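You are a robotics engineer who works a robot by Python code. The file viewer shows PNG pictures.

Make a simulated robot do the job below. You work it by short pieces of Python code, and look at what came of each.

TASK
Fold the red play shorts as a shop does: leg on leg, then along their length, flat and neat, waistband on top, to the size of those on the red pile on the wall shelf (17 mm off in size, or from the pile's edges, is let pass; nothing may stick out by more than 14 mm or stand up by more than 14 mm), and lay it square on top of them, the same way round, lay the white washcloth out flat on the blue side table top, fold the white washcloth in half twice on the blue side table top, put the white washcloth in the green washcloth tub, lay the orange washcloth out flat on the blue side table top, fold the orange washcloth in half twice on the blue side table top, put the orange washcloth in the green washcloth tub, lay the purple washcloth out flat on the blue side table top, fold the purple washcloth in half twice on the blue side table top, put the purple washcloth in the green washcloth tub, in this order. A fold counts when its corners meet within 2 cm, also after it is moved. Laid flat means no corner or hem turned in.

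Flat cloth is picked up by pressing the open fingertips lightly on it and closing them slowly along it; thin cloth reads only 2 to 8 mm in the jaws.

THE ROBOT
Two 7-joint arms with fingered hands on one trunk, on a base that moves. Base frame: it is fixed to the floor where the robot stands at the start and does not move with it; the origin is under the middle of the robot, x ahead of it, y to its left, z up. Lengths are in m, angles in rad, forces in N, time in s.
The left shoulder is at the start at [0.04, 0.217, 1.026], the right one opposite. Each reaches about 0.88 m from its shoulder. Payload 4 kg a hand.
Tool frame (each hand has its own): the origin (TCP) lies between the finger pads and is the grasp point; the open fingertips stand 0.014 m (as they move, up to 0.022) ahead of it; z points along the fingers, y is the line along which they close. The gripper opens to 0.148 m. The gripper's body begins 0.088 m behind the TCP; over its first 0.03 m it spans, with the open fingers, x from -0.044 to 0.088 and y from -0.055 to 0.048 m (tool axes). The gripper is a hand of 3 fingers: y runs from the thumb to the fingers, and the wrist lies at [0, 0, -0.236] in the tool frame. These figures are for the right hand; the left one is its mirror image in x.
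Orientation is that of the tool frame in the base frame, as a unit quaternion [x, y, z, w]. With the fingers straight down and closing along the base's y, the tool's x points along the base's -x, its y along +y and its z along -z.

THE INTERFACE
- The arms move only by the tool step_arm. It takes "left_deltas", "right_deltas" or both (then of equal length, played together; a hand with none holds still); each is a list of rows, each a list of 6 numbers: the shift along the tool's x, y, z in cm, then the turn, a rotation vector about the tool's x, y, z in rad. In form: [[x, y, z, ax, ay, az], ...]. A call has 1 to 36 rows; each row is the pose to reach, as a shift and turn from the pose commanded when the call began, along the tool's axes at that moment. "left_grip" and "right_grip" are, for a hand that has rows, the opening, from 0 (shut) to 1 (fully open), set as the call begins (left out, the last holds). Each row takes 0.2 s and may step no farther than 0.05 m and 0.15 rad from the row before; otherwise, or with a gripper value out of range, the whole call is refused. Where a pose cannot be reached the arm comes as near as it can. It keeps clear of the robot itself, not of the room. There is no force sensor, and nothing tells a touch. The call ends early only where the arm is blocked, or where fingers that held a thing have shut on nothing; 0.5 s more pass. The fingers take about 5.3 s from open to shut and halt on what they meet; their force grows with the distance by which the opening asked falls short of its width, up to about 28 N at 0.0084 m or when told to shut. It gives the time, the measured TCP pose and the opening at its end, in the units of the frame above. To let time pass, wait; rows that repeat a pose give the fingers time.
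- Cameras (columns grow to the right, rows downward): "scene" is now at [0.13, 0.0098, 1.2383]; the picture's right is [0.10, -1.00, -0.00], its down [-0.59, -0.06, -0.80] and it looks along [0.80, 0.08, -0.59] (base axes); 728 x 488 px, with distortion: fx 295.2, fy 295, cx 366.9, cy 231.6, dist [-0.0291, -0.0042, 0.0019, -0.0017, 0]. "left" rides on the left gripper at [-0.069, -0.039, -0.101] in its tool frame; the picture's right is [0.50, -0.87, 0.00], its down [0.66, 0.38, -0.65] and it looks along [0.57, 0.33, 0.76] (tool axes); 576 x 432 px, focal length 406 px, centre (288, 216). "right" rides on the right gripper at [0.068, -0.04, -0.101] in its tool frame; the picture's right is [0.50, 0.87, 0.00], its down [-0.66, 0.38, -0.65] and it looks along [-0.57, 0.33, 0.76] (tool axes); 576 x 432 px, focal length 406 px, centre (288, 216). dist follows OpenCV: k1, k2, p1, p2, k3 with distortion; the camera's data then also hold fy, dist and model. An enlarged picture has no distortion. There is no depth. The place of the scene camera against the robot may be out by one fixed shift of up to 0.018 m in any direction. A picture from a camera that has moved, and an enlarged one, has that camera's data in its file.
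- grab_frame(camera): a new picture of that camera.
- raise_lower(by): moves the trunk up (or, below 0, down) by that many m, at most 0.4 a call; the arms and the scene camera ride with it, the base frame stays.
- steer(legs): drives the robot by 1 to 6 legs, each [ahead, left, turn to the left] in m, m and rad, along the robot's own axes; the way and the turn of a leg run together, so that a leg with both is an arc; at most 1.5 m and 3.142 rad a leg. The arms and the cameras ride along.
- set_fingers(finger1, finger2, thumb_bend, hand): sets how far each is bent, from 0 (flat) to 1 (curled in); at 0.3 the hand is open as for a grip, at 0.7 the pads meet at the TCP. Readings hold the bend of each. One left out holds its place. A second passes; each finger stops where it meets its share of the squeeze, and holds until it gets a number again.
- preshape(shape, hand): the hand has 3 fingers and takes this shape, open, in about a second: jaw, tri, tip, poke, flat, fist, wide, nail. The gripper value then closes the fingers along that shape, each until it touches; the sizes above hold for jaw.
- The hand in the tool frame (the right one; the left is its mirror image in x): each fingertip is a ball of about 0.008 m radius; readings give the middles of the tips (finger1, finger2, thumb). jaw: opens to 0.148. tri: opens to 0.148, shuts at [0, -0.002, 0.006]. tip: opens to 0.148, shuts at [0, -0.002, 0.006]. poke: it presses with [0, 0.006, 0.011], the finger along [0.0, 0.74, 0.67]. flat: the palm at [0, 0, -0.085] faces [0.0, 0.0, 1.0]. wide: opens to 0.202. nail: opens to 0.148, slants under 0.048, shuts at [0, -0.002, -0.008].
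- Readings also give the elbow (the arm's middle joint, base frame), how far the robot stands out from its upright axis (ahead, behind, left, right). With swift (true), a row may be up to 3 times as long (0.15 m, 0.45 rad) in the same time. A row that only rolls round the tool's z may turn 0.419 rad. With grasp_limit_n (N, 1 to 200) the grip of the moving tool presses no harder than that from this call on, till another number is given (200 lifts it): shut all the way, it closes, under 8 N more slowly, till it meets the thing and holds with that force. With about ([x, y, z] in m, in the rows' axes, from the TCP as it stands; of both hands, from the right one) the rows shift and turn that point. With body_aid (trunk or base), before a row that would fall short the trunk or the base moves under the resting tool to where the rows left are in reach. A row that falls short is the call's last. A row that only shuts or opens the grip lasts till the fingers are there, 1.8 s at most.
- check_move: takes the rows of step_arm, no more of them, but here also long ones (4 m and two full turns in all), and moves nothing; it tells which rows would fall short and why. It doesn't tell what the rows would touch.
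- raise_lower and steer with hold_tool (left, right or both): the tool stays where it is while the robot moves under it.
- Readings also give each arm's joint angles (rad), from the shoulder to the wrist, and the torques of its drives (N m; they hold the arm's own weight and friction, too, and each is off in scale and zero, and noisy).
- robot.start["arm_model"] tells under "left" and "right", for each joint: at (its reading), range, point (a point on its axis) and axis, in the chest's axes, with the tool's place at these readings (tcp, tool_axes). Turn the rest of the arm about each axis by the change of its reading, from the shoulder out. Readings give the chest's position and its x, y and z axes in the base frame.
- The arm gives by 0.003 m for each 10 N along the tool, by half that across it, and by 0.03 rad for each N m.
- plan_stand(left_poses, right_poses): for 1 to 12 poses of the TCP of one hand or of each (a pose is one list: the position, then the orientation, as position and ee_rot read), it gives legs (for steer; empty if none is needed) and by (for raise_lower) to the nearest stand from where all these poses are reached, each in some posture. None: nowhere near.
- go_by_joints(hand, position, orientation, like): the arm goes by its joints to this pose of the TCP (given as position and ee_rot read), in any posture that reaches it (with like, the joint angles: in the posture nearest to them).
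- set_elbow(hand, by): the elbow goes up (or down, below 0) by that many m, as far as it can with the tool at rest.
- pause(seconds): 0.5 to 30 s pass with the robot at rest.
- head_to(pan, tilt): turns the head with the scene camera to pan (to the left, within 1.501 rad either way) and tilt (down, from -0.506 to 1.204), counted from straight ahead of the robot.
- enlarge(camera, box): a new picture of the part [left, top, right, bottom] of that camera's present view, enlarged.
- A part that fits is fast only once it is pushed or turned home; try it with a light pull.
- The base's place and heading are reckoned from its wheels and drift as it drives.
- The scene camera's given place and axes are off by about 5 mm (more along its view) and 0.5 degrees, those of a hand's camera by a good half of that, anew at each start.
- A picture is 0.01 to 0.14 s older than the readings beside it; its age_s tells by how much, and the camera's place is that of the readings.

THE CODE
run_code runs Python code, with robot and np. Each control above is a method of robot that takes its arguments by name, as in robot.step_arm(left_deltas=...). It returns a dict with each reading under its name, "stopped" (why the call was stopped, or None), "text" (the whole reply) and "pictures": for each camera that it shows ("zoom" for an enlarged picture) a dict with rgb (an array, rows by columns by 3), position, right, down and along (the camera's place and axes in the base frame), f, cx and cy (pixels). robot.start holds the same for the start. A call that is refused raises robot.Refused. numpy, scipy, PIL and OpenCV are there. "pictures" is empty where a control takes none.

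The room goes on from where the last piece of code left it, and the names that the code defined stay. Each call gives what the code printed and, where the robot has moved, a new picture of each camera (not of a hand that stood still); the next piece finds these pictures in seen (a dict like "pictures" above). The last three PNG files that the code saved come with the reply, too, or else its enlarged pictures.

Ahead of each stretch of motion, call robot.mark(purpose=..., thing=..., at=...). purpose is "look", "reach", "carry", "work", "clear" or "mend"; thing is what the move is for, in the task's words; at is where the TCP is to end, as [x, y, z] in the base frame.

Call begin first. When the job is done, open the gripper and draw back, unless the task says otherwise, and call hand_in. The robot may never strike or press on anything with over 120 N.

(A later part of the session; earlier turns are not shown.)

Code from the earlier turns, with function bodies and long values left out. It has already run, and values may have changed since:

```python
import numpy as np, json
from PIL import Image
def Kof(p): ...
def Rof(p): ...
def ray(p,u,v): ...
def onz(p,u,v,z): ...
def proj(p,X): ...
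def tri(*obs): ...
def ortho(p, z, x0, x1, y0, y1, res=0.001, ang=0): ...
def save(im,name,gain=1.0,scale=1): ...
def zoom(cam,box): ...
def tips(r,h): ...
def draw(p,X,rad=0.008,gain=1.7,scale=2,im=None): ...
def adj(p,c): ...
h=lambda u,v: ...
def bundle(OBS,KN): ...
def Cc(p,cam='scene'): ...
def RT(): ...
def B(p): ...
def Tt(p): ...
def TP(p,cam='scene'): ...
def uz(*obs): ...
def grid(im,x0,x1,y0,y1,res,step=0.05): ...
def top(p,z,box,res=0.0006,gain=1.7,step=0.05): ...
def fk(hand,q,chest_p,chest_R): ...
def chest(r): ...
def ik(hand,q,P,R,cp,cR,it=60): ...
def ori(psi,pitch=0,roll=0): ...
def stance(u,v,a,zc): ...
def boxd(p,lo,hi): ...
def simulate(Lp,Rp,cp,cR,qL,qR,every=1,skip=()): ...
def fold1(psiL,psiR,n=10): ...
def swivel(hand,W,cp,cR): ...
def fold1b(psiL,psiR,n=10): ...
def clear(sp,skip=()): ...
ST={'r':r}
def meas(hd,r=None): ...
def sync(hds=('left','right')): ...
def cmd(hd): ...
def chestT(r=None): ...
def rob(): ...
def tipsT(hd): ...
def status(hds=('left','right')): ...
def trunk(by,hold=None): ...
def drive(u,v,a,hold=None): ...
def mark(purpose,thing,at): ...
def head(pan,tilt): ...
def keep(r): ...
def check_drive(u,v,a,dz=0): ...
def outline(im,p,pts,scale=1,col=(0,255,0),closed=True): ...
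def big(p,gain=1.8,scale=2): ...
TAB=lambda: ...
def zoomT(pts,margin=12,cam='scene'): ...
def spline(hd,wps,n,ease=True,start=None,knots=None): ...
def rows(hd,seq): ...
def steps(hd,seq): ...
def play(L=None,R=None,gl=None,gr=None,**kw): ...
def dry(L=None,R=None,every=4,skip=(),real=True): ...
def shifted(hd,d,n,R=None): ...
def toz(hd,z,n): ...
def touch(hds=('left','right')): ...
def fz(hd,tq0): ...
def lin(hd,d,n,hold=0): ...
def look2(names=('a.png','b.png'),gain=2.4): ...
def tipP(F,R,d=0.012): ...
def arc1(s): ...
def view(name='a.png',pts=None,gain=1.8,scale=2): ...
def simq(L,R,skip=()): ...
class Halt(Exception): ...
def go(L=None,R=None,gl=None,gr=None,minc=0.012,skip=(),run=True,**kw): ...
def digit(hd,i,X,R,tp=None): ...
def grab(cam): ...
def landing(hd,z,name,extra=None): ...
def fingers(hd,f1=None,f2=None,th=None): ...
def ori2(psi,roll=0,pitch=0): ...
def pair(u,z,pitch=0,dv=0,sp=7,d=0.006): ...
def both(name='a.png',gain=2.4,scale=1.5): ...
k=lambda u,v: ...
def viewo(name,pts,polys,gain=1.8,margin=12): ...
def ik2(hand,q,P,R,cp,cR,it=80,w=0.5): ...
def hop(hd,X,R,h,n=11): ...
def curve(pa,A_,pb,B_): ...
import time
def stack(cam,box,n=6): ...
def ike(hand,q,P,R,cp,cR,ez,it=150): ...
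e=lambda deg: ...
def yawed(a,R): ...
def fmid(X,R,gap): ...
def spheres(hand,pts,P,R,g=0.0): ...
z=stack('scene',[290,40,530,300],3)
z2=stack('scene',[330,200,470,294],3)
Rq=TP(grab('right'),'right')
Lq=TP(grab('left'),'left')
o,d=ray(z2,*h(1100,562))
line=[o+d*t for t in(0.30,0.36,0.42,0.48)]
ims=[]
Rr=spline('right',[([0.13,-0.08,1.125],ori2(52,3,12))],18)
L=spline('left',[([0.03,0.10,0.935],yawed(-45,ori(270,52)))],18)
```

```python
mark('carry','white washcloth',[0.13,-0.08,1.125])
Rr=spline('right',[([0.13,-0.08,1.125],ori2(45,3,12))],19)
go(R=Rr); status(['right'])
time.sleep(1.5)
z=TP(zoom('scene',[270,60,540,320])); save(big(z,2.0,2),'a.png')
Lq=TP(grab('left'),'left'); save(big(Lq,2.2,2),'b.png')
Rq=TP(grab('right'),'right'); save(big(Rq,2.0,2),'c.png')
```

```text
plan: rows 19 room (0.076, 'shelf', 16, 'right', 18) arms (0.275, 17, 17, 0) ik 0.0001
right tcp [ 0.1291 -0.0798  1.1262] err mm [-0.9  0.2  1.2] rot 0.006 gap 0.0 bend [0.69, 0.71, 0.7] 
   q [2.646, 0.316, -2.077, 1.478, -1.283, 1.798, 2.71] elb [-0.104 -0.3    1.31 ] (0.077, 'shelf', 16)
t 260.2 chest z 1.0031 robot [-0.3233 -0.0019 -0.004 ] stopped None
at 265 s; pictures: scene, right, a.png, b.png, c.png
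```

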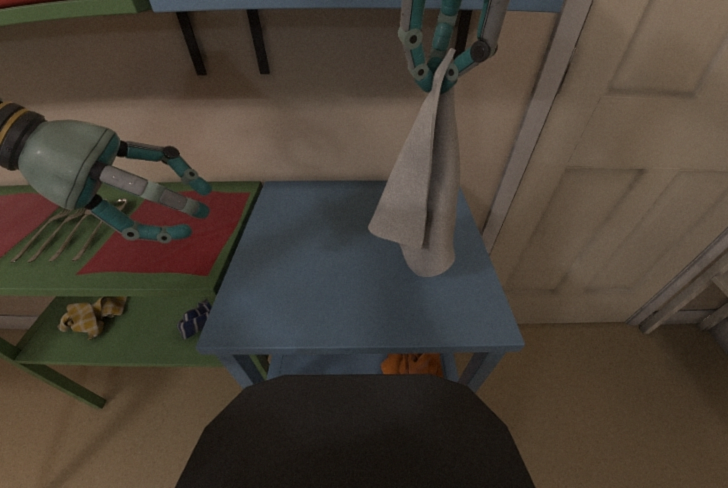

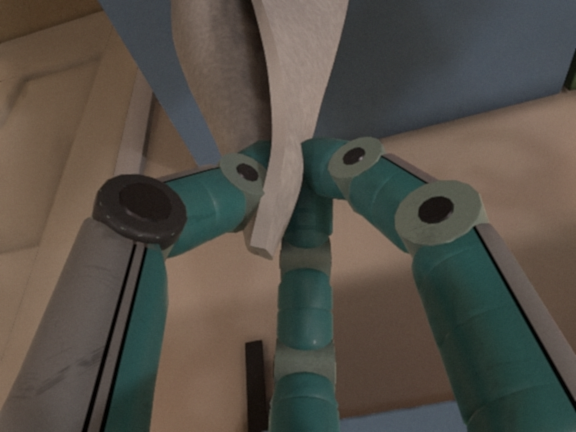

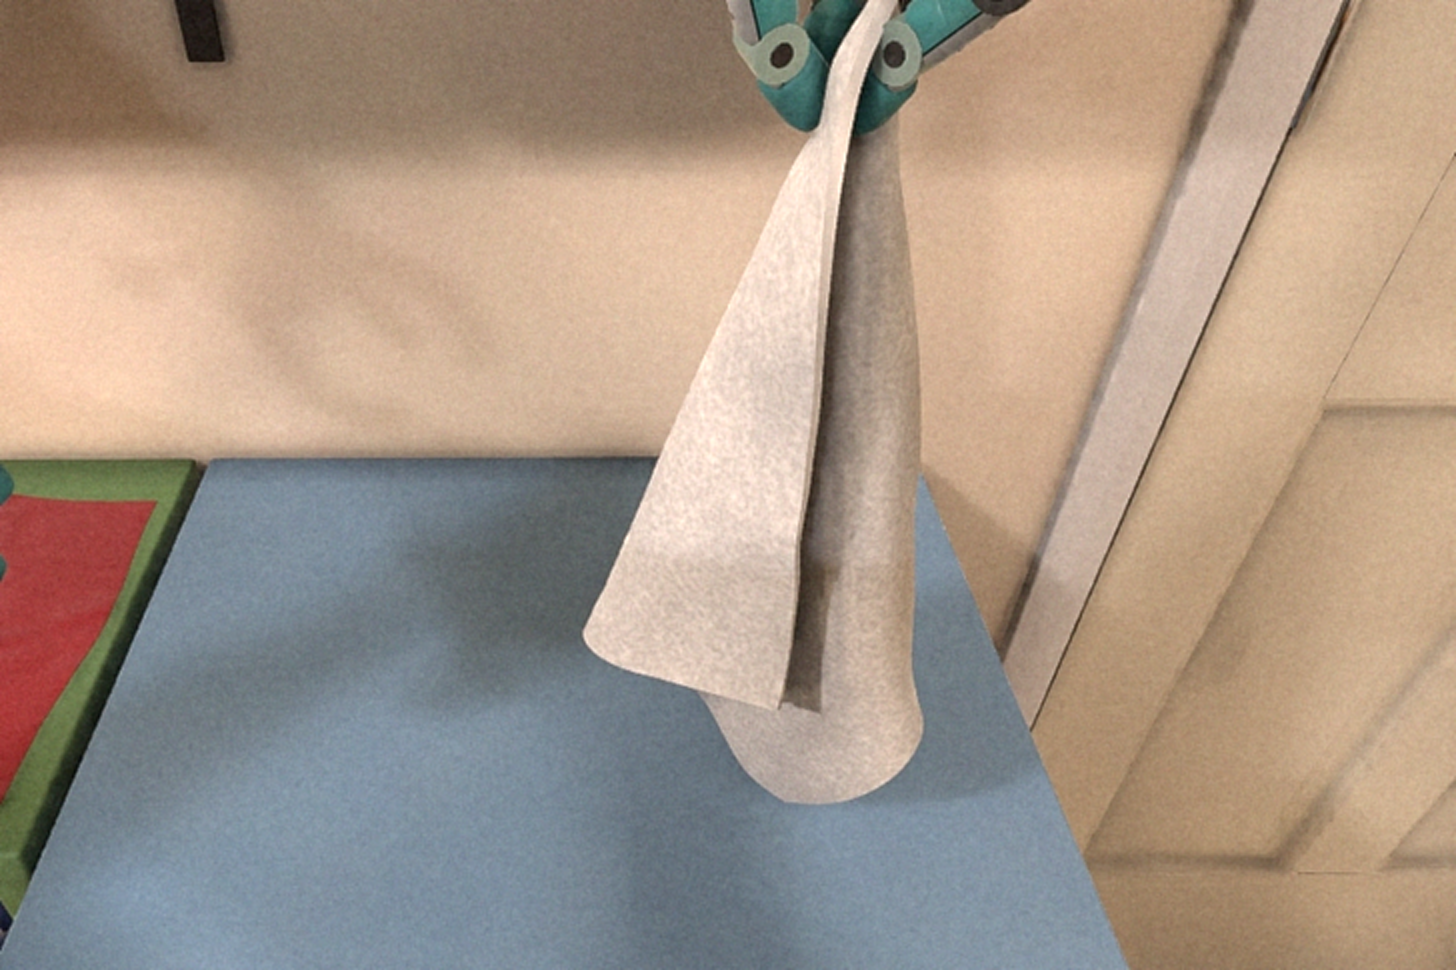

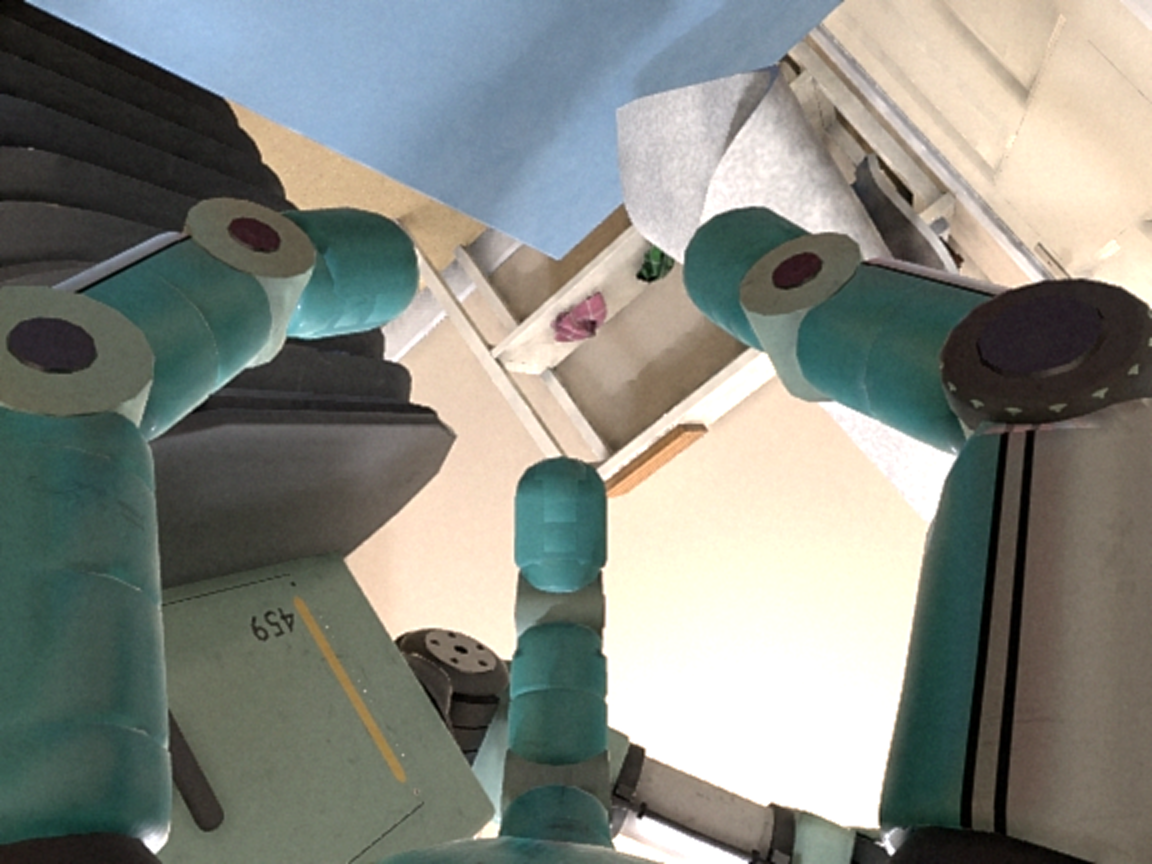

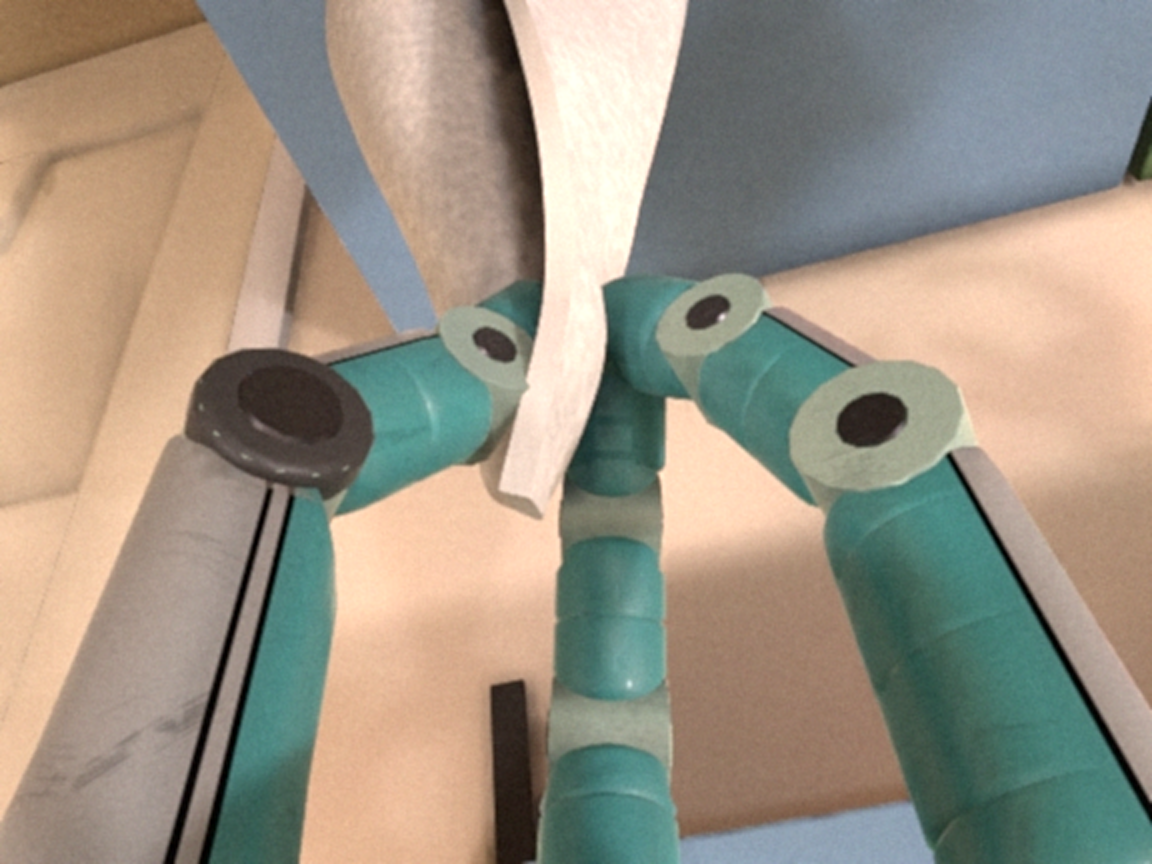

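```python
o,d=ray(z,*h(778,708)); G=meas('right')[0]
for t in np.arange(0.40,0.52,0.02): X=o+d*t; print(np.round(X,3),round(np.linalg.norm(X-G),3),np.round(proj(Lq,X)*2,0))
print('loop',tri((z,*h(585,635)),(Lq,*h(772,84))))
curve(z,[(610,662),(650,678),(700,690),(740,700)],Lq,[(775,82),(745,125),(720,165),(705,200),(700,228)])
print('C?',onz(Lq,*h(618,106),0.80),onz(Lq,*h(778,66),0.80))
curve(z,[(790,801),(850,802),(900,772),(720,720)],Lq,[(778,66),(700,84),(618,106),(620,170),(635,225),(690,262)])
zl=TP(zoom('left',[280,10,480,160]),'left'); save(big(zl,2.0,2),'b.png')
zs=TP(zoom('scene',[360,200,480,280])); save(big(zs,2.0,2),'a.png')
```

```text
[ 0.062 -0.08   0.928] 0.21 [[681. 333.]]
[ 0.076 -0.083  0.913] 0.22 [[686. 296.]]
[ 0.089 -0.087  0.899] 0.231 [[692. 259.]]
[ 0.103 -0.091  0.884] 0.243 [[697. 223.]]
[ 0.116 -0.095  0.87 ] 0.257 [[702. 187.]]
[ 0.129 -0.098  0.856] 0.271 [[708. 152.]]
loop (array([ 0.1586, -0.0115,  0.8822]), [0.0055, 0.0055])
(610, 662) (array([ 0.1047, -0.0198,  0.9101]), [0.0, 0.0])
(650, 678) (array([ 0.103 , -0.0365,  0.9041]), [0.0012, 0.0012])
(700, 690) (array([ 0.1025, -0.0573,  0.8973]), [0.0011, 0.0011])
(740, 700) (array([ 0.1021, -0.0744,  0.8916]), [0.0011, 0.0011])
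C? [ 0.1086 -0.0989  0.8   ] [ 0.2002 -0.2076  0.8   ]
(790, 801) (array([ 0.0796, -0.097 ,  0.8513]), [0.0001, 0.0001])
(850, 802) (array([ 0.1277, -0.1425,  0.7886]), [0.0001, 0.0001])
(900, 772) (array([ 0.1497, -0.1731,  0.7856]), [0.0002, 0.0002])
(720, 720) (array([ 0.0859, -0.0638,  0.8953]), [0.0001, 0.0001])
at 269 s; pictures: b.png, a.png
```

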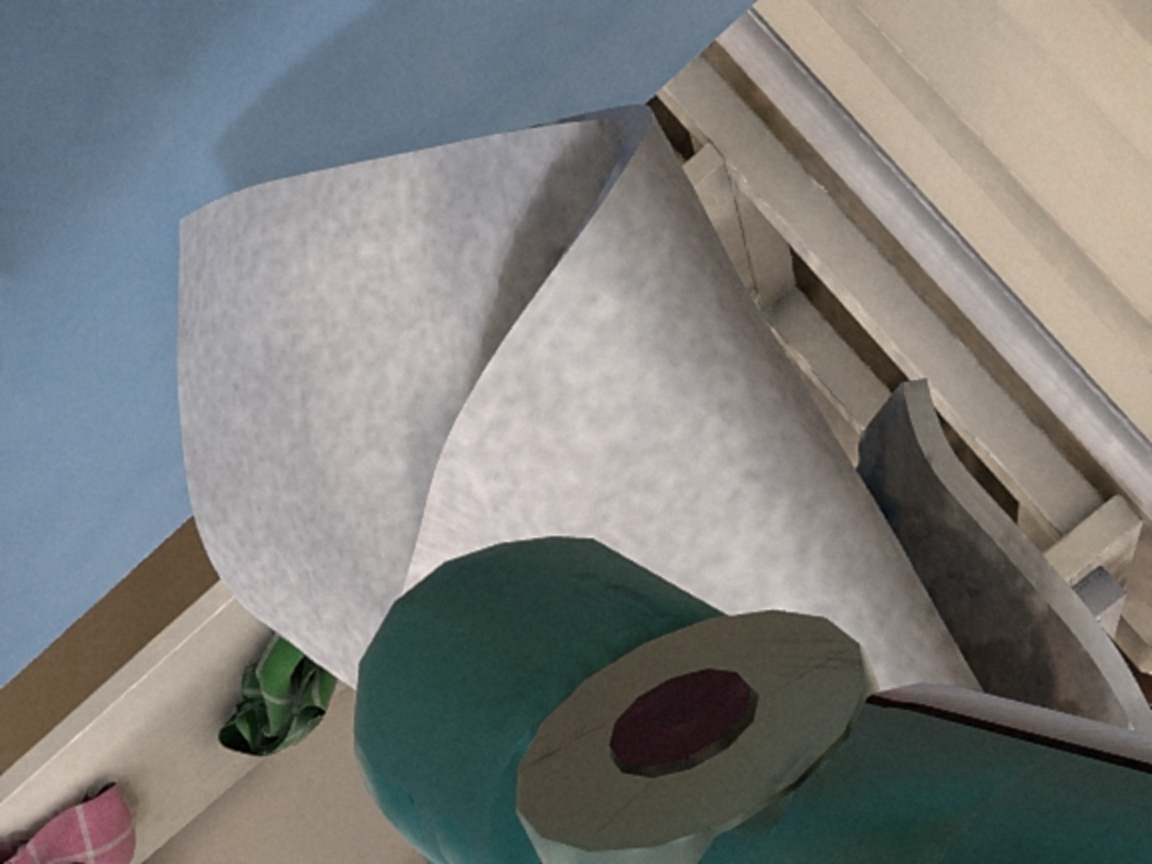

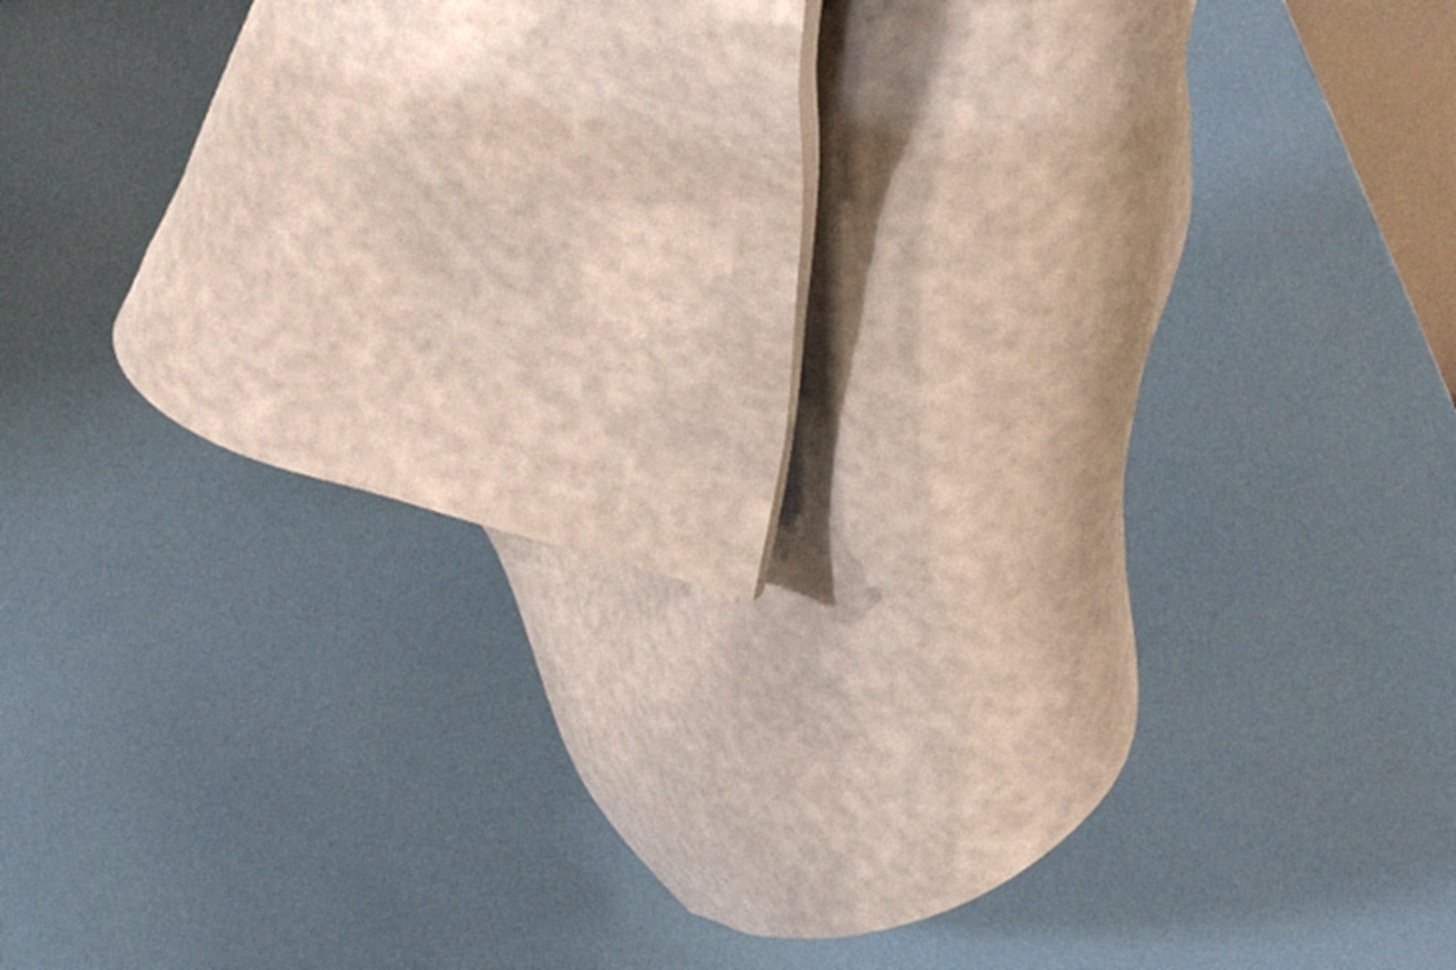

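```python
print('cam',Lq['position'],'grip',G)
for name,px in(('D',(915,380)),('hem',(940,470)),('hem',(1050,590)),('hem',(1135,720)),('low hem',(860,465))):
    o,d=ray(zl,*h(*px)); print(name,[ (np.round(o+d*t,3).tolist(),round(float(np.linalg.norm(o+d*t-G)),3)) for t in(0.36,0.42,0.48)])
print('C',tri((zs,*h(690,912)),(zl,*h(182,218))))
print('loopL',tri((zs,*h(114,335)),(zl,*h(645,140))))
```

```text
cam [0.1127 0.3293 1.0258] grip [ 0.1291 -0.0798  1.1262]
D [([0.175, -0.014, 0.937], 0.206), ([0.186, -0.071, 0.922], 0.212), ([0.196, -0.128, 0.907], 0.234)]
hem [([0.171, -0.017, 0.948], 0.193), ([0.18, -0.075, 0.935], 0.198), ([0.19, -0.133, 0.922], 0.219)]
hem [([0.172, -0.021, 0.97], 0.172), ([0.182, -0.08, 0.961], 0.173), ([0.191, -0.138, 0.952], 0.194)]
hem [([0.17, -0.025, 0.991], 0.151), ([0.179, -0.084, 0.986], 0.149), ([0.188, -0.142, 0.98], 0.17)]
low hem [([0.163, -0.017, 0.941], 0.199), ([0.172, -0.074, 0.926], 0.204), ([0.18, -0.132, 0.912], 0.226)]
C (array([ 0.1155, -0.0967,  0.8004]), [0.0018, 0.0018])
loopL (array([ 0.166 , -0.0146,  0.8792]), [0.006, 0.006])
at 269 s; pictures: none, as the robot has not moved
```

```python
mark('carry','white washcloth',[0.105,-0.085,1.125])
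Rr=spline('right',[([0.105,-0.085,1.125],yawed(95,cmd('right')[1]))],14)
go(R=Rr); status(['right'])
time.sleep(1.0)
z=TP(zoom('scene',[270,60,540,320])); save(big(z,2.0,2),'a.png')
Lq=TP(grab('left'),'left'); save(big(Lq,2.0,2),'b.png')
```

```text
plan: rows 14 room (0.076, 'shelf', 15, 'right', 12) arms (0.285, 17, 17, 0) ik 0.0001
right tcp [ 0.104  -0.0849  1.1254] err mm [-1.   0.1  0.4] rot 0.004 gap 0.0 bend [0.7, 0.71, 0.7] 
   q [2.475, 0.405, -1.897, 1.367, -1.309, 2.077, 0.934] elb [-0.064 -0.33   1.271] (0.077, 'shelf', 15)
t 272.1 chest z 1.0031 robot [-0.3233 -0.0019 -0.004 ] stopped None
at 276 s; pictures: scene, right, a.png, b.png
```

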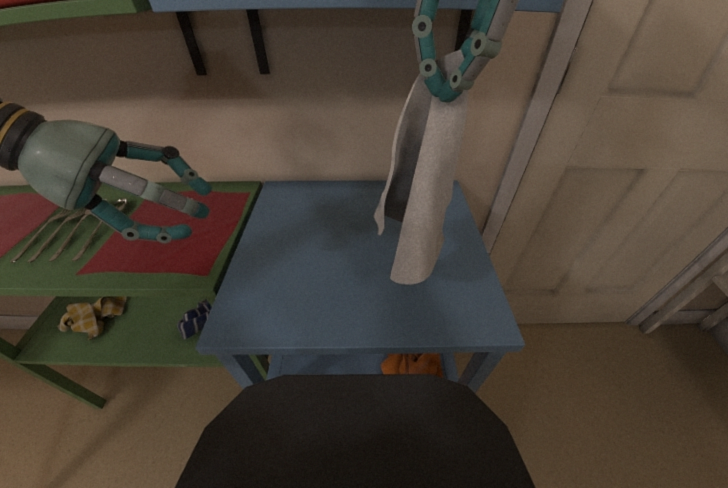

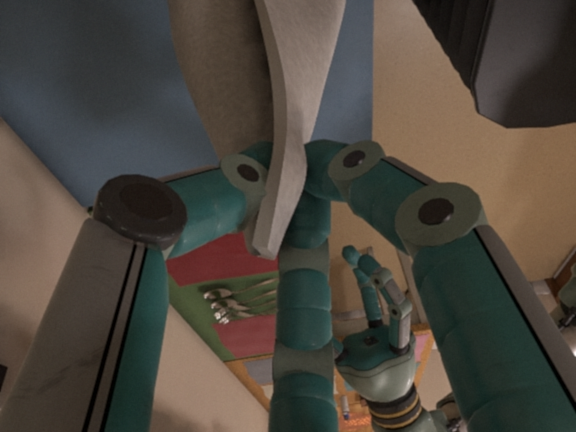

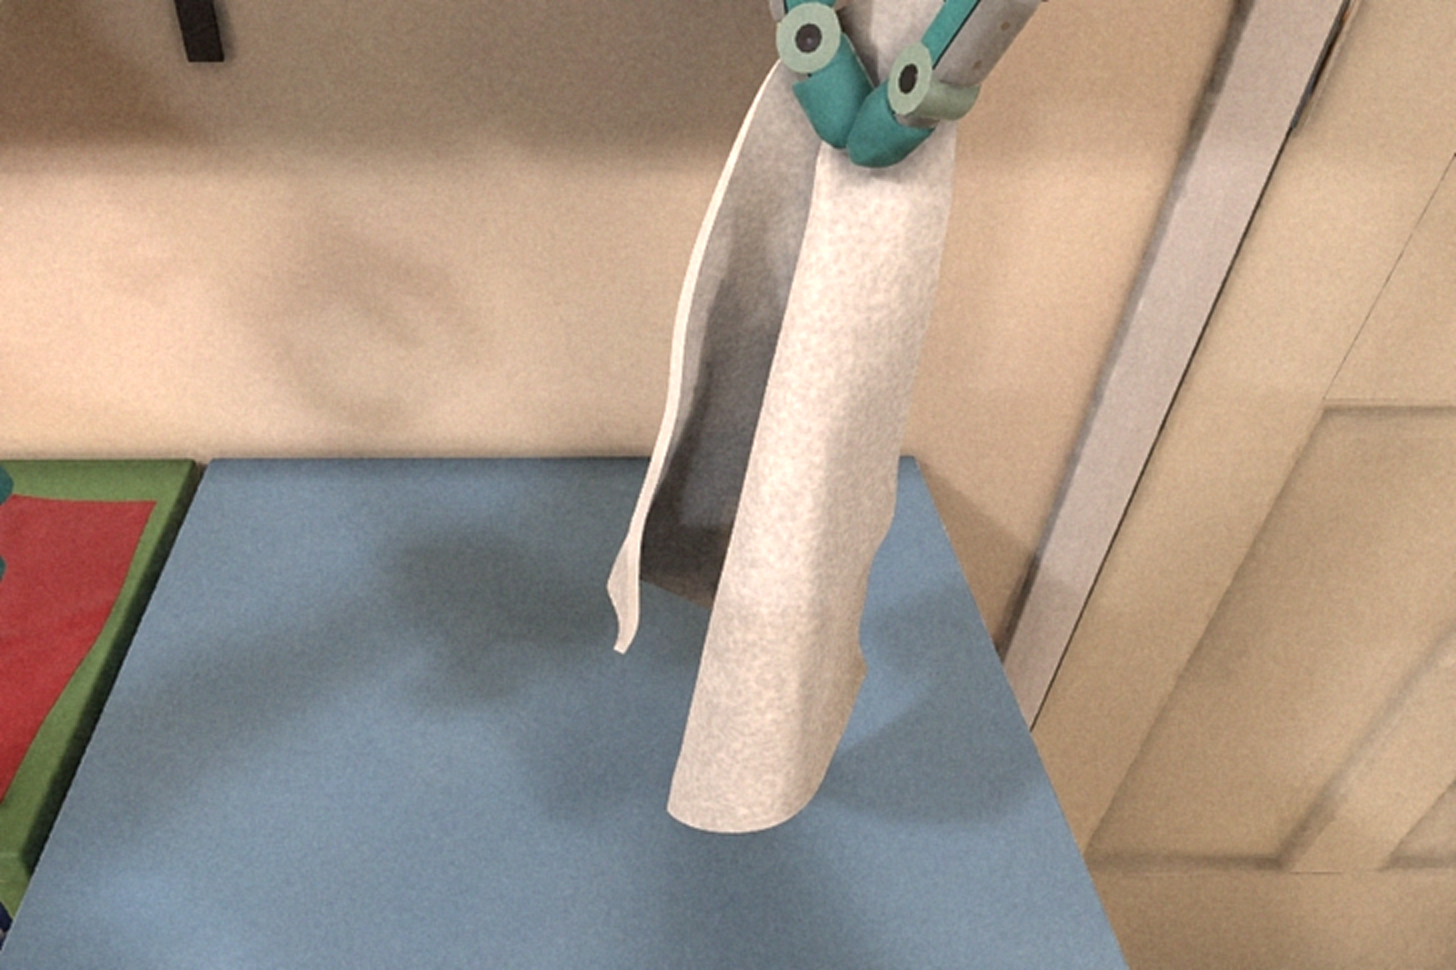

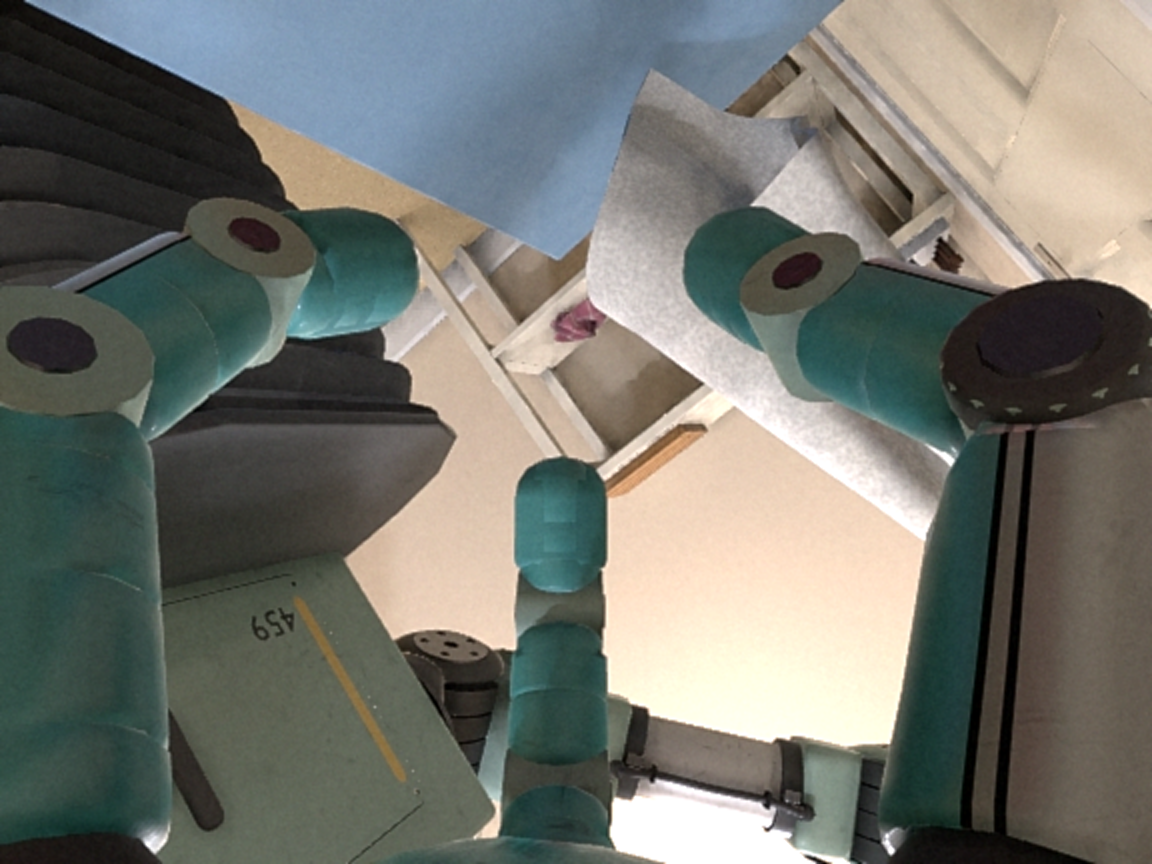

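```python
o,d=ray(z,*h(622,652)); G=meas('right')[0]
for t in np.arange(0.40,0.50,0.02): X=o+d*t; print(np.round(X,3),round(np.linalg.norm(X-G),3),np.round(proj(Lq,X)*2,0))
hem=[(810,138),(780,172),(752,204),(735,225)]
curve(z,[(608,588),(640,578),(680,592)],Lq,hem)
print('near loop'); curve(z,[(668,808),(700,828),(750,831)],Lq,[(652,70),(620,150),(588,245),(588,290),(610,318)])
zl=TP(zoom('left',[300,20,480,155]),'left'); save(big(zl,2.0,2),'b.png')
```

```text
[ 0.082 -0.023  0.937] 0.199 [[699. 308.]]
[ 0.097 -0.024  0.924] 0.211 [[706. 263.]]
[ 0.111 -0.025  0.91 ] 0.224 [[713. 218.]]
[ 0.125 -0.026  0.896] 0.238 [[721. 173.]]
[ 0.14  -0.027  0.882] 0.253 [[728. 127.]]
(608, 588) (array([ 0.1457, -0.0202,  0.9145]), [0.0, 0.0])
(640, 578) (array([ 0.1601, -0.0349,  0.9078]), [0.0001, 0.0001])
(680, 592) (array([ 0.1565, -0.0528,  0.9028]), [0.0001, 0.0001])
near loop
(668, 808) (array([ 0.0625, -0.043 ,  0.8691]), [0.0, 0.0])
(700, 828) (array([ 0.0549, -0.0556,  0.8667]), [0.0006, 0.0006])
(750, 831) (array([ 0.0388, -0.0714,  0.8854]), [0.0001, 0.0001])
at 276 s; pictures: b.png
```

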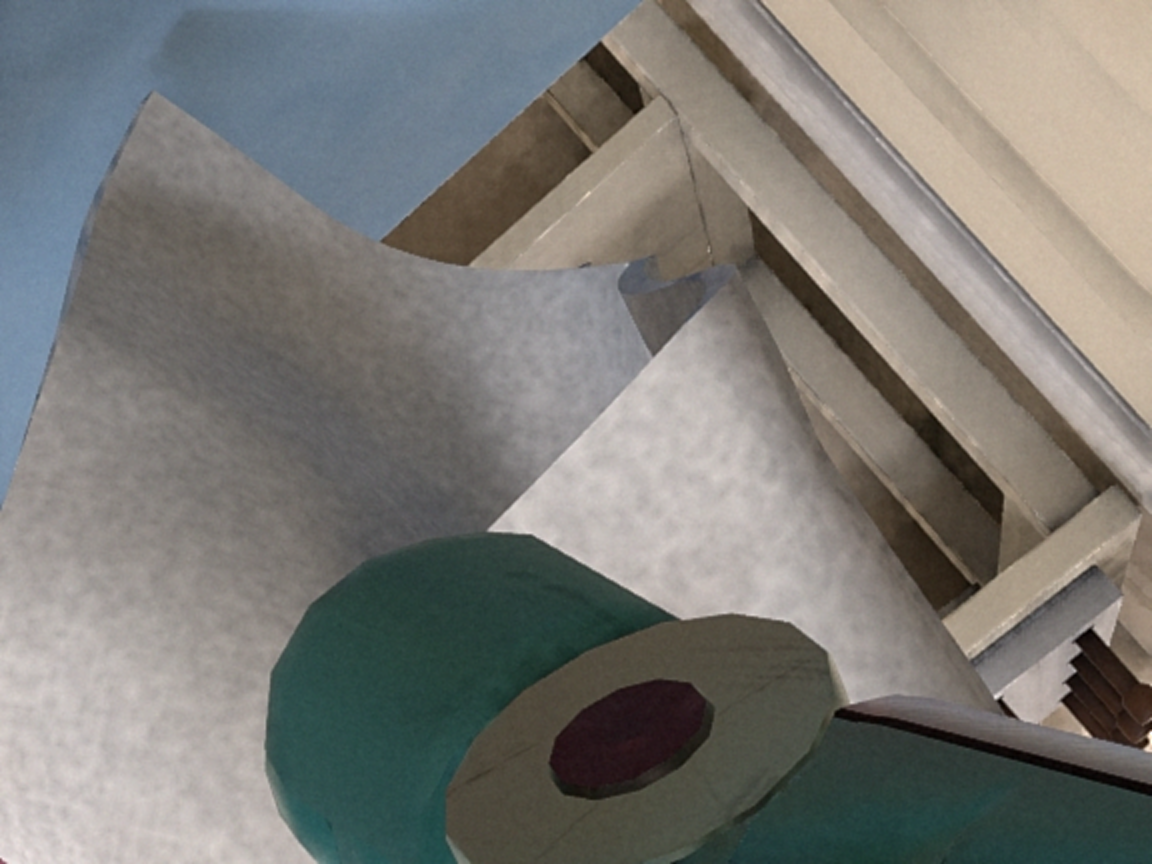

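```python
mark('reach','white washcloth',[0.162,-0.064,0.958])
Rl=yawed(-46,ori(270,80)); Pp=np.array([0.162,-0.064,0.958])
Rr=spline('right',[([0.115,-0.105,1.15],yawed(-35,cmd('right')[1]))],11)
L=spline('left',[(Pp-0.062*Rl[:,2],Rl)],17)
dry(L=L,R=Rr,every=4)
```

```text
left rows 17 max step (np.float64(0.0155), 0.063)
right rows 11 max step (np.float64(0.0037), 0.068)
0  | l e0.000 q4 2.09 q6 1.30 q7 0.38 elb [-0.15  0.56  1.06] (0.142, 'shelf', 12) | r e0.000 q4 1.35 q6 2.08 q7 0.93 elb [-0.06 -0.33  1.27] (0.076, 'shelf', 15) | arms 0.287 (17, 17)
4  | l e0.000 q4 2.26 q6 0.90 q7 0.86 elb [-0.14  0.55  1.06] (0.166, 'shelf', 15) | r e0.000 q4 1.35 q6 2.05 q7 1.18 elb [-0.07 -0.33  1.28] (0.079, 'tub', 15) | arms 0.252 (17, 17)
8  | l e0.000 q4 2.43 q6 0.61 q7 1.76 elb [-0.1   0.54  1.06] (0.156, 'gtop', 18) | r e0.000 q4 1.35 q6 2.03 q7 1.44 elb [-0.08 -0.34  1.28] (0.081, 'tub', 15) | arms 0.221 (17, 17)
12  | l e0.037 q4 2.48 q6 0.96 q7 2.43 elb [-0.03  0.49  1.01] (0.134, 'top', 18) | r e0.000 q4 1.35 q6 2.02 q7 1.50 elb [-0.09 -0.34  1.28] (0.081, 'tub', 15) | arms 0.188 (17, 17)
16  | l e0.159 q4 2.48 q6 1.42 q7 2.60 elb [0.03 0.42 0.99] (0.114, 'top', 18) | r e0.000 q4 1.35 q6 2.02 q7 1.50 elb [-0.09 -0.34  1.28] (0.081, 'tub', 15) | arms 0.167 (16, 17)
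left hand would fall short: row 12, 13, 14, 15, 16, 17 (row 12: joint 4 at its end (1 is at the shoulder); short by 0.012 m and 0.052 rad; the last pose is in reach with the trunk moved by -0.1 m; with body_aid the robot looks for a place from which the rows are in reach)
left fingertips at the last pose, as now bent (base frame): [[0.483, 0.006, 0.94], [0.489, -0.002, 0.997], [0.528, 0.028, 0.968]]
right fingertips at the last pose, as now bent (base frame): [[0.467, -0.064, 1.142], [0.476, -0.062, 1.145], [0.475, -0.075, 1.142]]
at 276 s; pictures: scene
```

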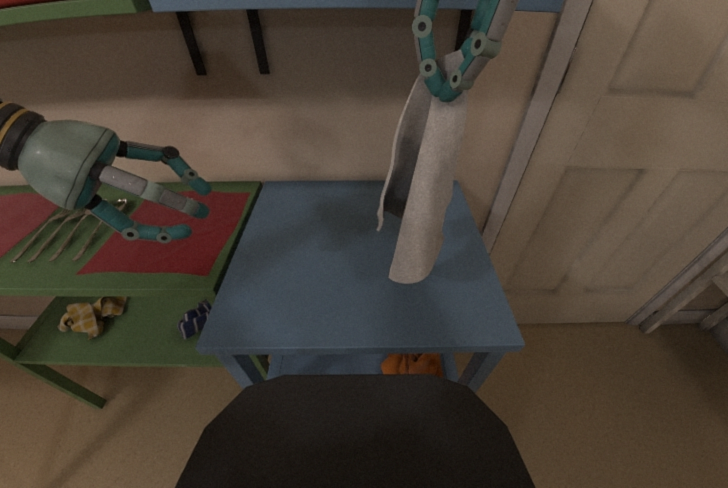

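```python
def track(hd,seq,cp=None,cR=None,q=None):
    if cp is None: cp,cR=chestT()
    q=np.array(ST['r'][hd+'_joint angles'] if q is None else q); we=0; wm=(9,0); wc=(9,)
    for P,R in seq:
        q,er,pts,m,j=ik2(hd,q,np.array(P),R,cp,cR,it=25,w=0.3); we=max(we,er); wm=min(wm,(round(m,2),j)); wc=min(wc,clear(spheres(hd,pts,np.array(P),R)))
    return round(we,4),wm,wc,np.round(q,2),np.round(pts[3],2)
for hdg in(-46,-60,-72):
  for pit in(60,72,82):
    for dz in(0,0.06):
      Rl=yawed(hdg,ori(270,pit)); Pp=np.array([0.165,-0.06,0.958+dz])
      s=spline('left',[(Pp-0.06*Rl[:,2],Rl),(Pp,Rl)],10)
      print(hdg,pit,dz,track('left',s))
```

```text
-46 60 0 (np.float64(0.0002), (0.11, 4), (0.133, 'shelf', 5), array([ 1.85,  0.49, -1.64,  2.24, -2.64,  1.14,  2.57]), array([0.04, 0.36, 1.1 ]))
-46 60 0.06 (np.float64(0.0002), (0.2, 4), (0.114, 'shelf', 15), array([ 2.04,  0.49, -1.65,  2.18, -2.41,  1.05,  2.55]), array([0.02, 0.37, 1.15]))
-46 72 0 (np.float64(0.0524), (0.0, 4), (0.12, 'top', 18), array([ 1.52,  0.52, -1.4 ,  2.34, -2.86,  1.31,  2.45]), array([0.05, 0.38, 0.99]))
-46 72 0.06 (np.float64(0.0001), (0.05, 5), (0.131, 'shelf', 16), array([ 1.79,  0.53, -1.49,  2.3 , -2.82,  1.19,  2.59]), array([0.04, 0.38, 1.08]))
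-46 82 0 (np.float64(0.1321), (0.0, 4), (0.056, 'gtop', 4), array([ 1.19,  0.49, -1.15,  2.41, -2.86,  1.36,  2.24]), array([0.03, 0.37, 0.89]))
-46 82 0.06 (np.float64(0.0841), (0.0, 4), (0.133, 'gtop', 4), array([ 1.47,  0.51, -1.25,  2.37, -2.86,  1.33,  2.41]), array([0.05, 0.37, 0.98]))
-60 60 0 (np.float64(0.0001), (0.25, 4), (0.136, 'shelf', 15), array([ 1.83,  0.58, -1.64,  2.14, -2.3 ,  0.78,  2.26]), array([0.03, 0.39, 1.08]))
-60 60 0.06 (np.float64(0.0002), (0.34, 4), (0.098, 'shelf', 15), array([ 2.  ,  0.57, -1.66,  2.08, -2.05,  0.74,  2.18]), array([0.01, 0.39, 1.14]))
-60 72 0 (np.float64(0.0), (0.16, 4), (0.12, 'top', 18), array([ 1.47,  0.62, -1.34,  2.22, -2.59,  0.86,  2.21]), array([0.03, 0.41, 0.98]))
-60 72 0.06 (np.float64(0.0001), (0.22, 4), (0.116, 'shelf', 15), array([ 1.8 ,  0.63, -1.55,  2.18, -2.46,  0.71,  2.42]), array([0.02, 0.41, 1.08]))
-60 82 0 (np.float64(0.0), (0.12, 4), (0.034, 'gtop', 5), array([ 0.99,  0.49, -0.87,  2.25, -2.67,  1.02,  1.8 ]), array([0.01, 0.37, 0.84]))
-60 82 0.06 (np.float64(0.0001), (0.15, 4), (0.1, 'gtop', 4), array([ 1.32,  0.58, -1.07,  2.24, -2.62,  0.92,  2.11]), array([0.03, 0.4 , 0.94]))
-72 60 0 (np.float64(0.0), (0.39, 4), (0.101, 'shelf', 12), array([ 1.86,  0.6 , -1.71,  2.01, -1.74,  0.54,  1.73]), array([0.02, 0.4 , 1.09]))
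-72 60 0.06 (np.float64(0.0), (0.44, 4), (0.078, 'shelf', 15), array([ 1.96,  0.59, -1.66,  1.95, -1.54,  0.62,  1.59]), array([0.01, 0.4 , 1.12]))
-72 72 0 (np.float64(0.0001), (0.35, 4), (0.12, 'top', 18), array([ 1.72,  0.66, -1.67,  2.07, -2.07,  0.34,  2.02]), array([0.02, 0.42, 1.05]))
-72 72 0.06 (np.float64(0.0002), (0.4, 4), (0.1, 'shelf', 15), array([ 1.93,  0.65, -1.75,  2.04, -1.76,  0.28,  1.91]), array([0.01, 0.42, 1.11]))
-72 82 0 (np.float64(0.0001), (0.32, 4), (0.099, 'top', 18), array([ 1.97,  0.59, -2.16,  2.09, -0.97, -0.4 ,  1.34]), array([0.02, 0.4 , 1.11]))
-72 82 0.06 (np.float64(0.0002), (0.35, 4), (0.118, 'shelf', 15), array([ 2.14,  0.58, -2.17,  2.08, -1.05, -0.35,  1.55]), array([-0.  ,  0.4 ,  1.16]))
at 276 s; pictures: none, as the robot has not moved
```

```python
Rl=yawed(-59,ori(270,72)); Pp=np.array([0.1635,-0.0675,0.998])
mark('reach','white washcloth',Pp)
Rr=spline('right',[([0.11,-0.10,1.19],yawed(-45,cmd('right')[1]))],10)
L=spline('left',[(Pp-0.065*Rl[:,2],Rl)],16)
go(L=L,R=Rr,gl=0.042); status()
time.sleep(0.5)
z=TP(zoom('scene',[300,60,540,260])); save(big(z,2.0,2),'a.png')
Lq=TP(grab('left'),'left'); save(big(Lq,2.0,2),'b.png')
```

```text
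plan: rows 16 room (0.077, 'shelf', 15, 'right', 0) arms (0.154, 16, 17, 15) ik 0.0002
left tcp [ 0.1308 -0.0149  1.0181] err mm [-0.9 -0.4  0. ] rot 0.004 gap 0.0433 bend [0.59, 0.59, 0.58] 
   q [1.785, 0.777, -1.47, 2.365, -2.456, 0.799, 2.4] elb [-0.008  0.455  1.067] (0.144, 'shelf', 15)
right tcp [ 0.109  -0.1005  1.1902] err mm [-1.  -0.5  0.2] rot 0.002 gap 0.0 bend [0.7, 0.71, 0.7] 
   q [2.644, 0.361, -2.014, 1.244, -1.304, 2.112, 1.58] elb [-0.107 -0.317  1.307] (0.092, 'tub', 15)
arms 0.154 t 279.9 chest z 1.0033 robot [-0.3233 -0.0019 -0.004 ] stopped None
at 280 s; pictures: scene, right, left, a.png, b.png
```

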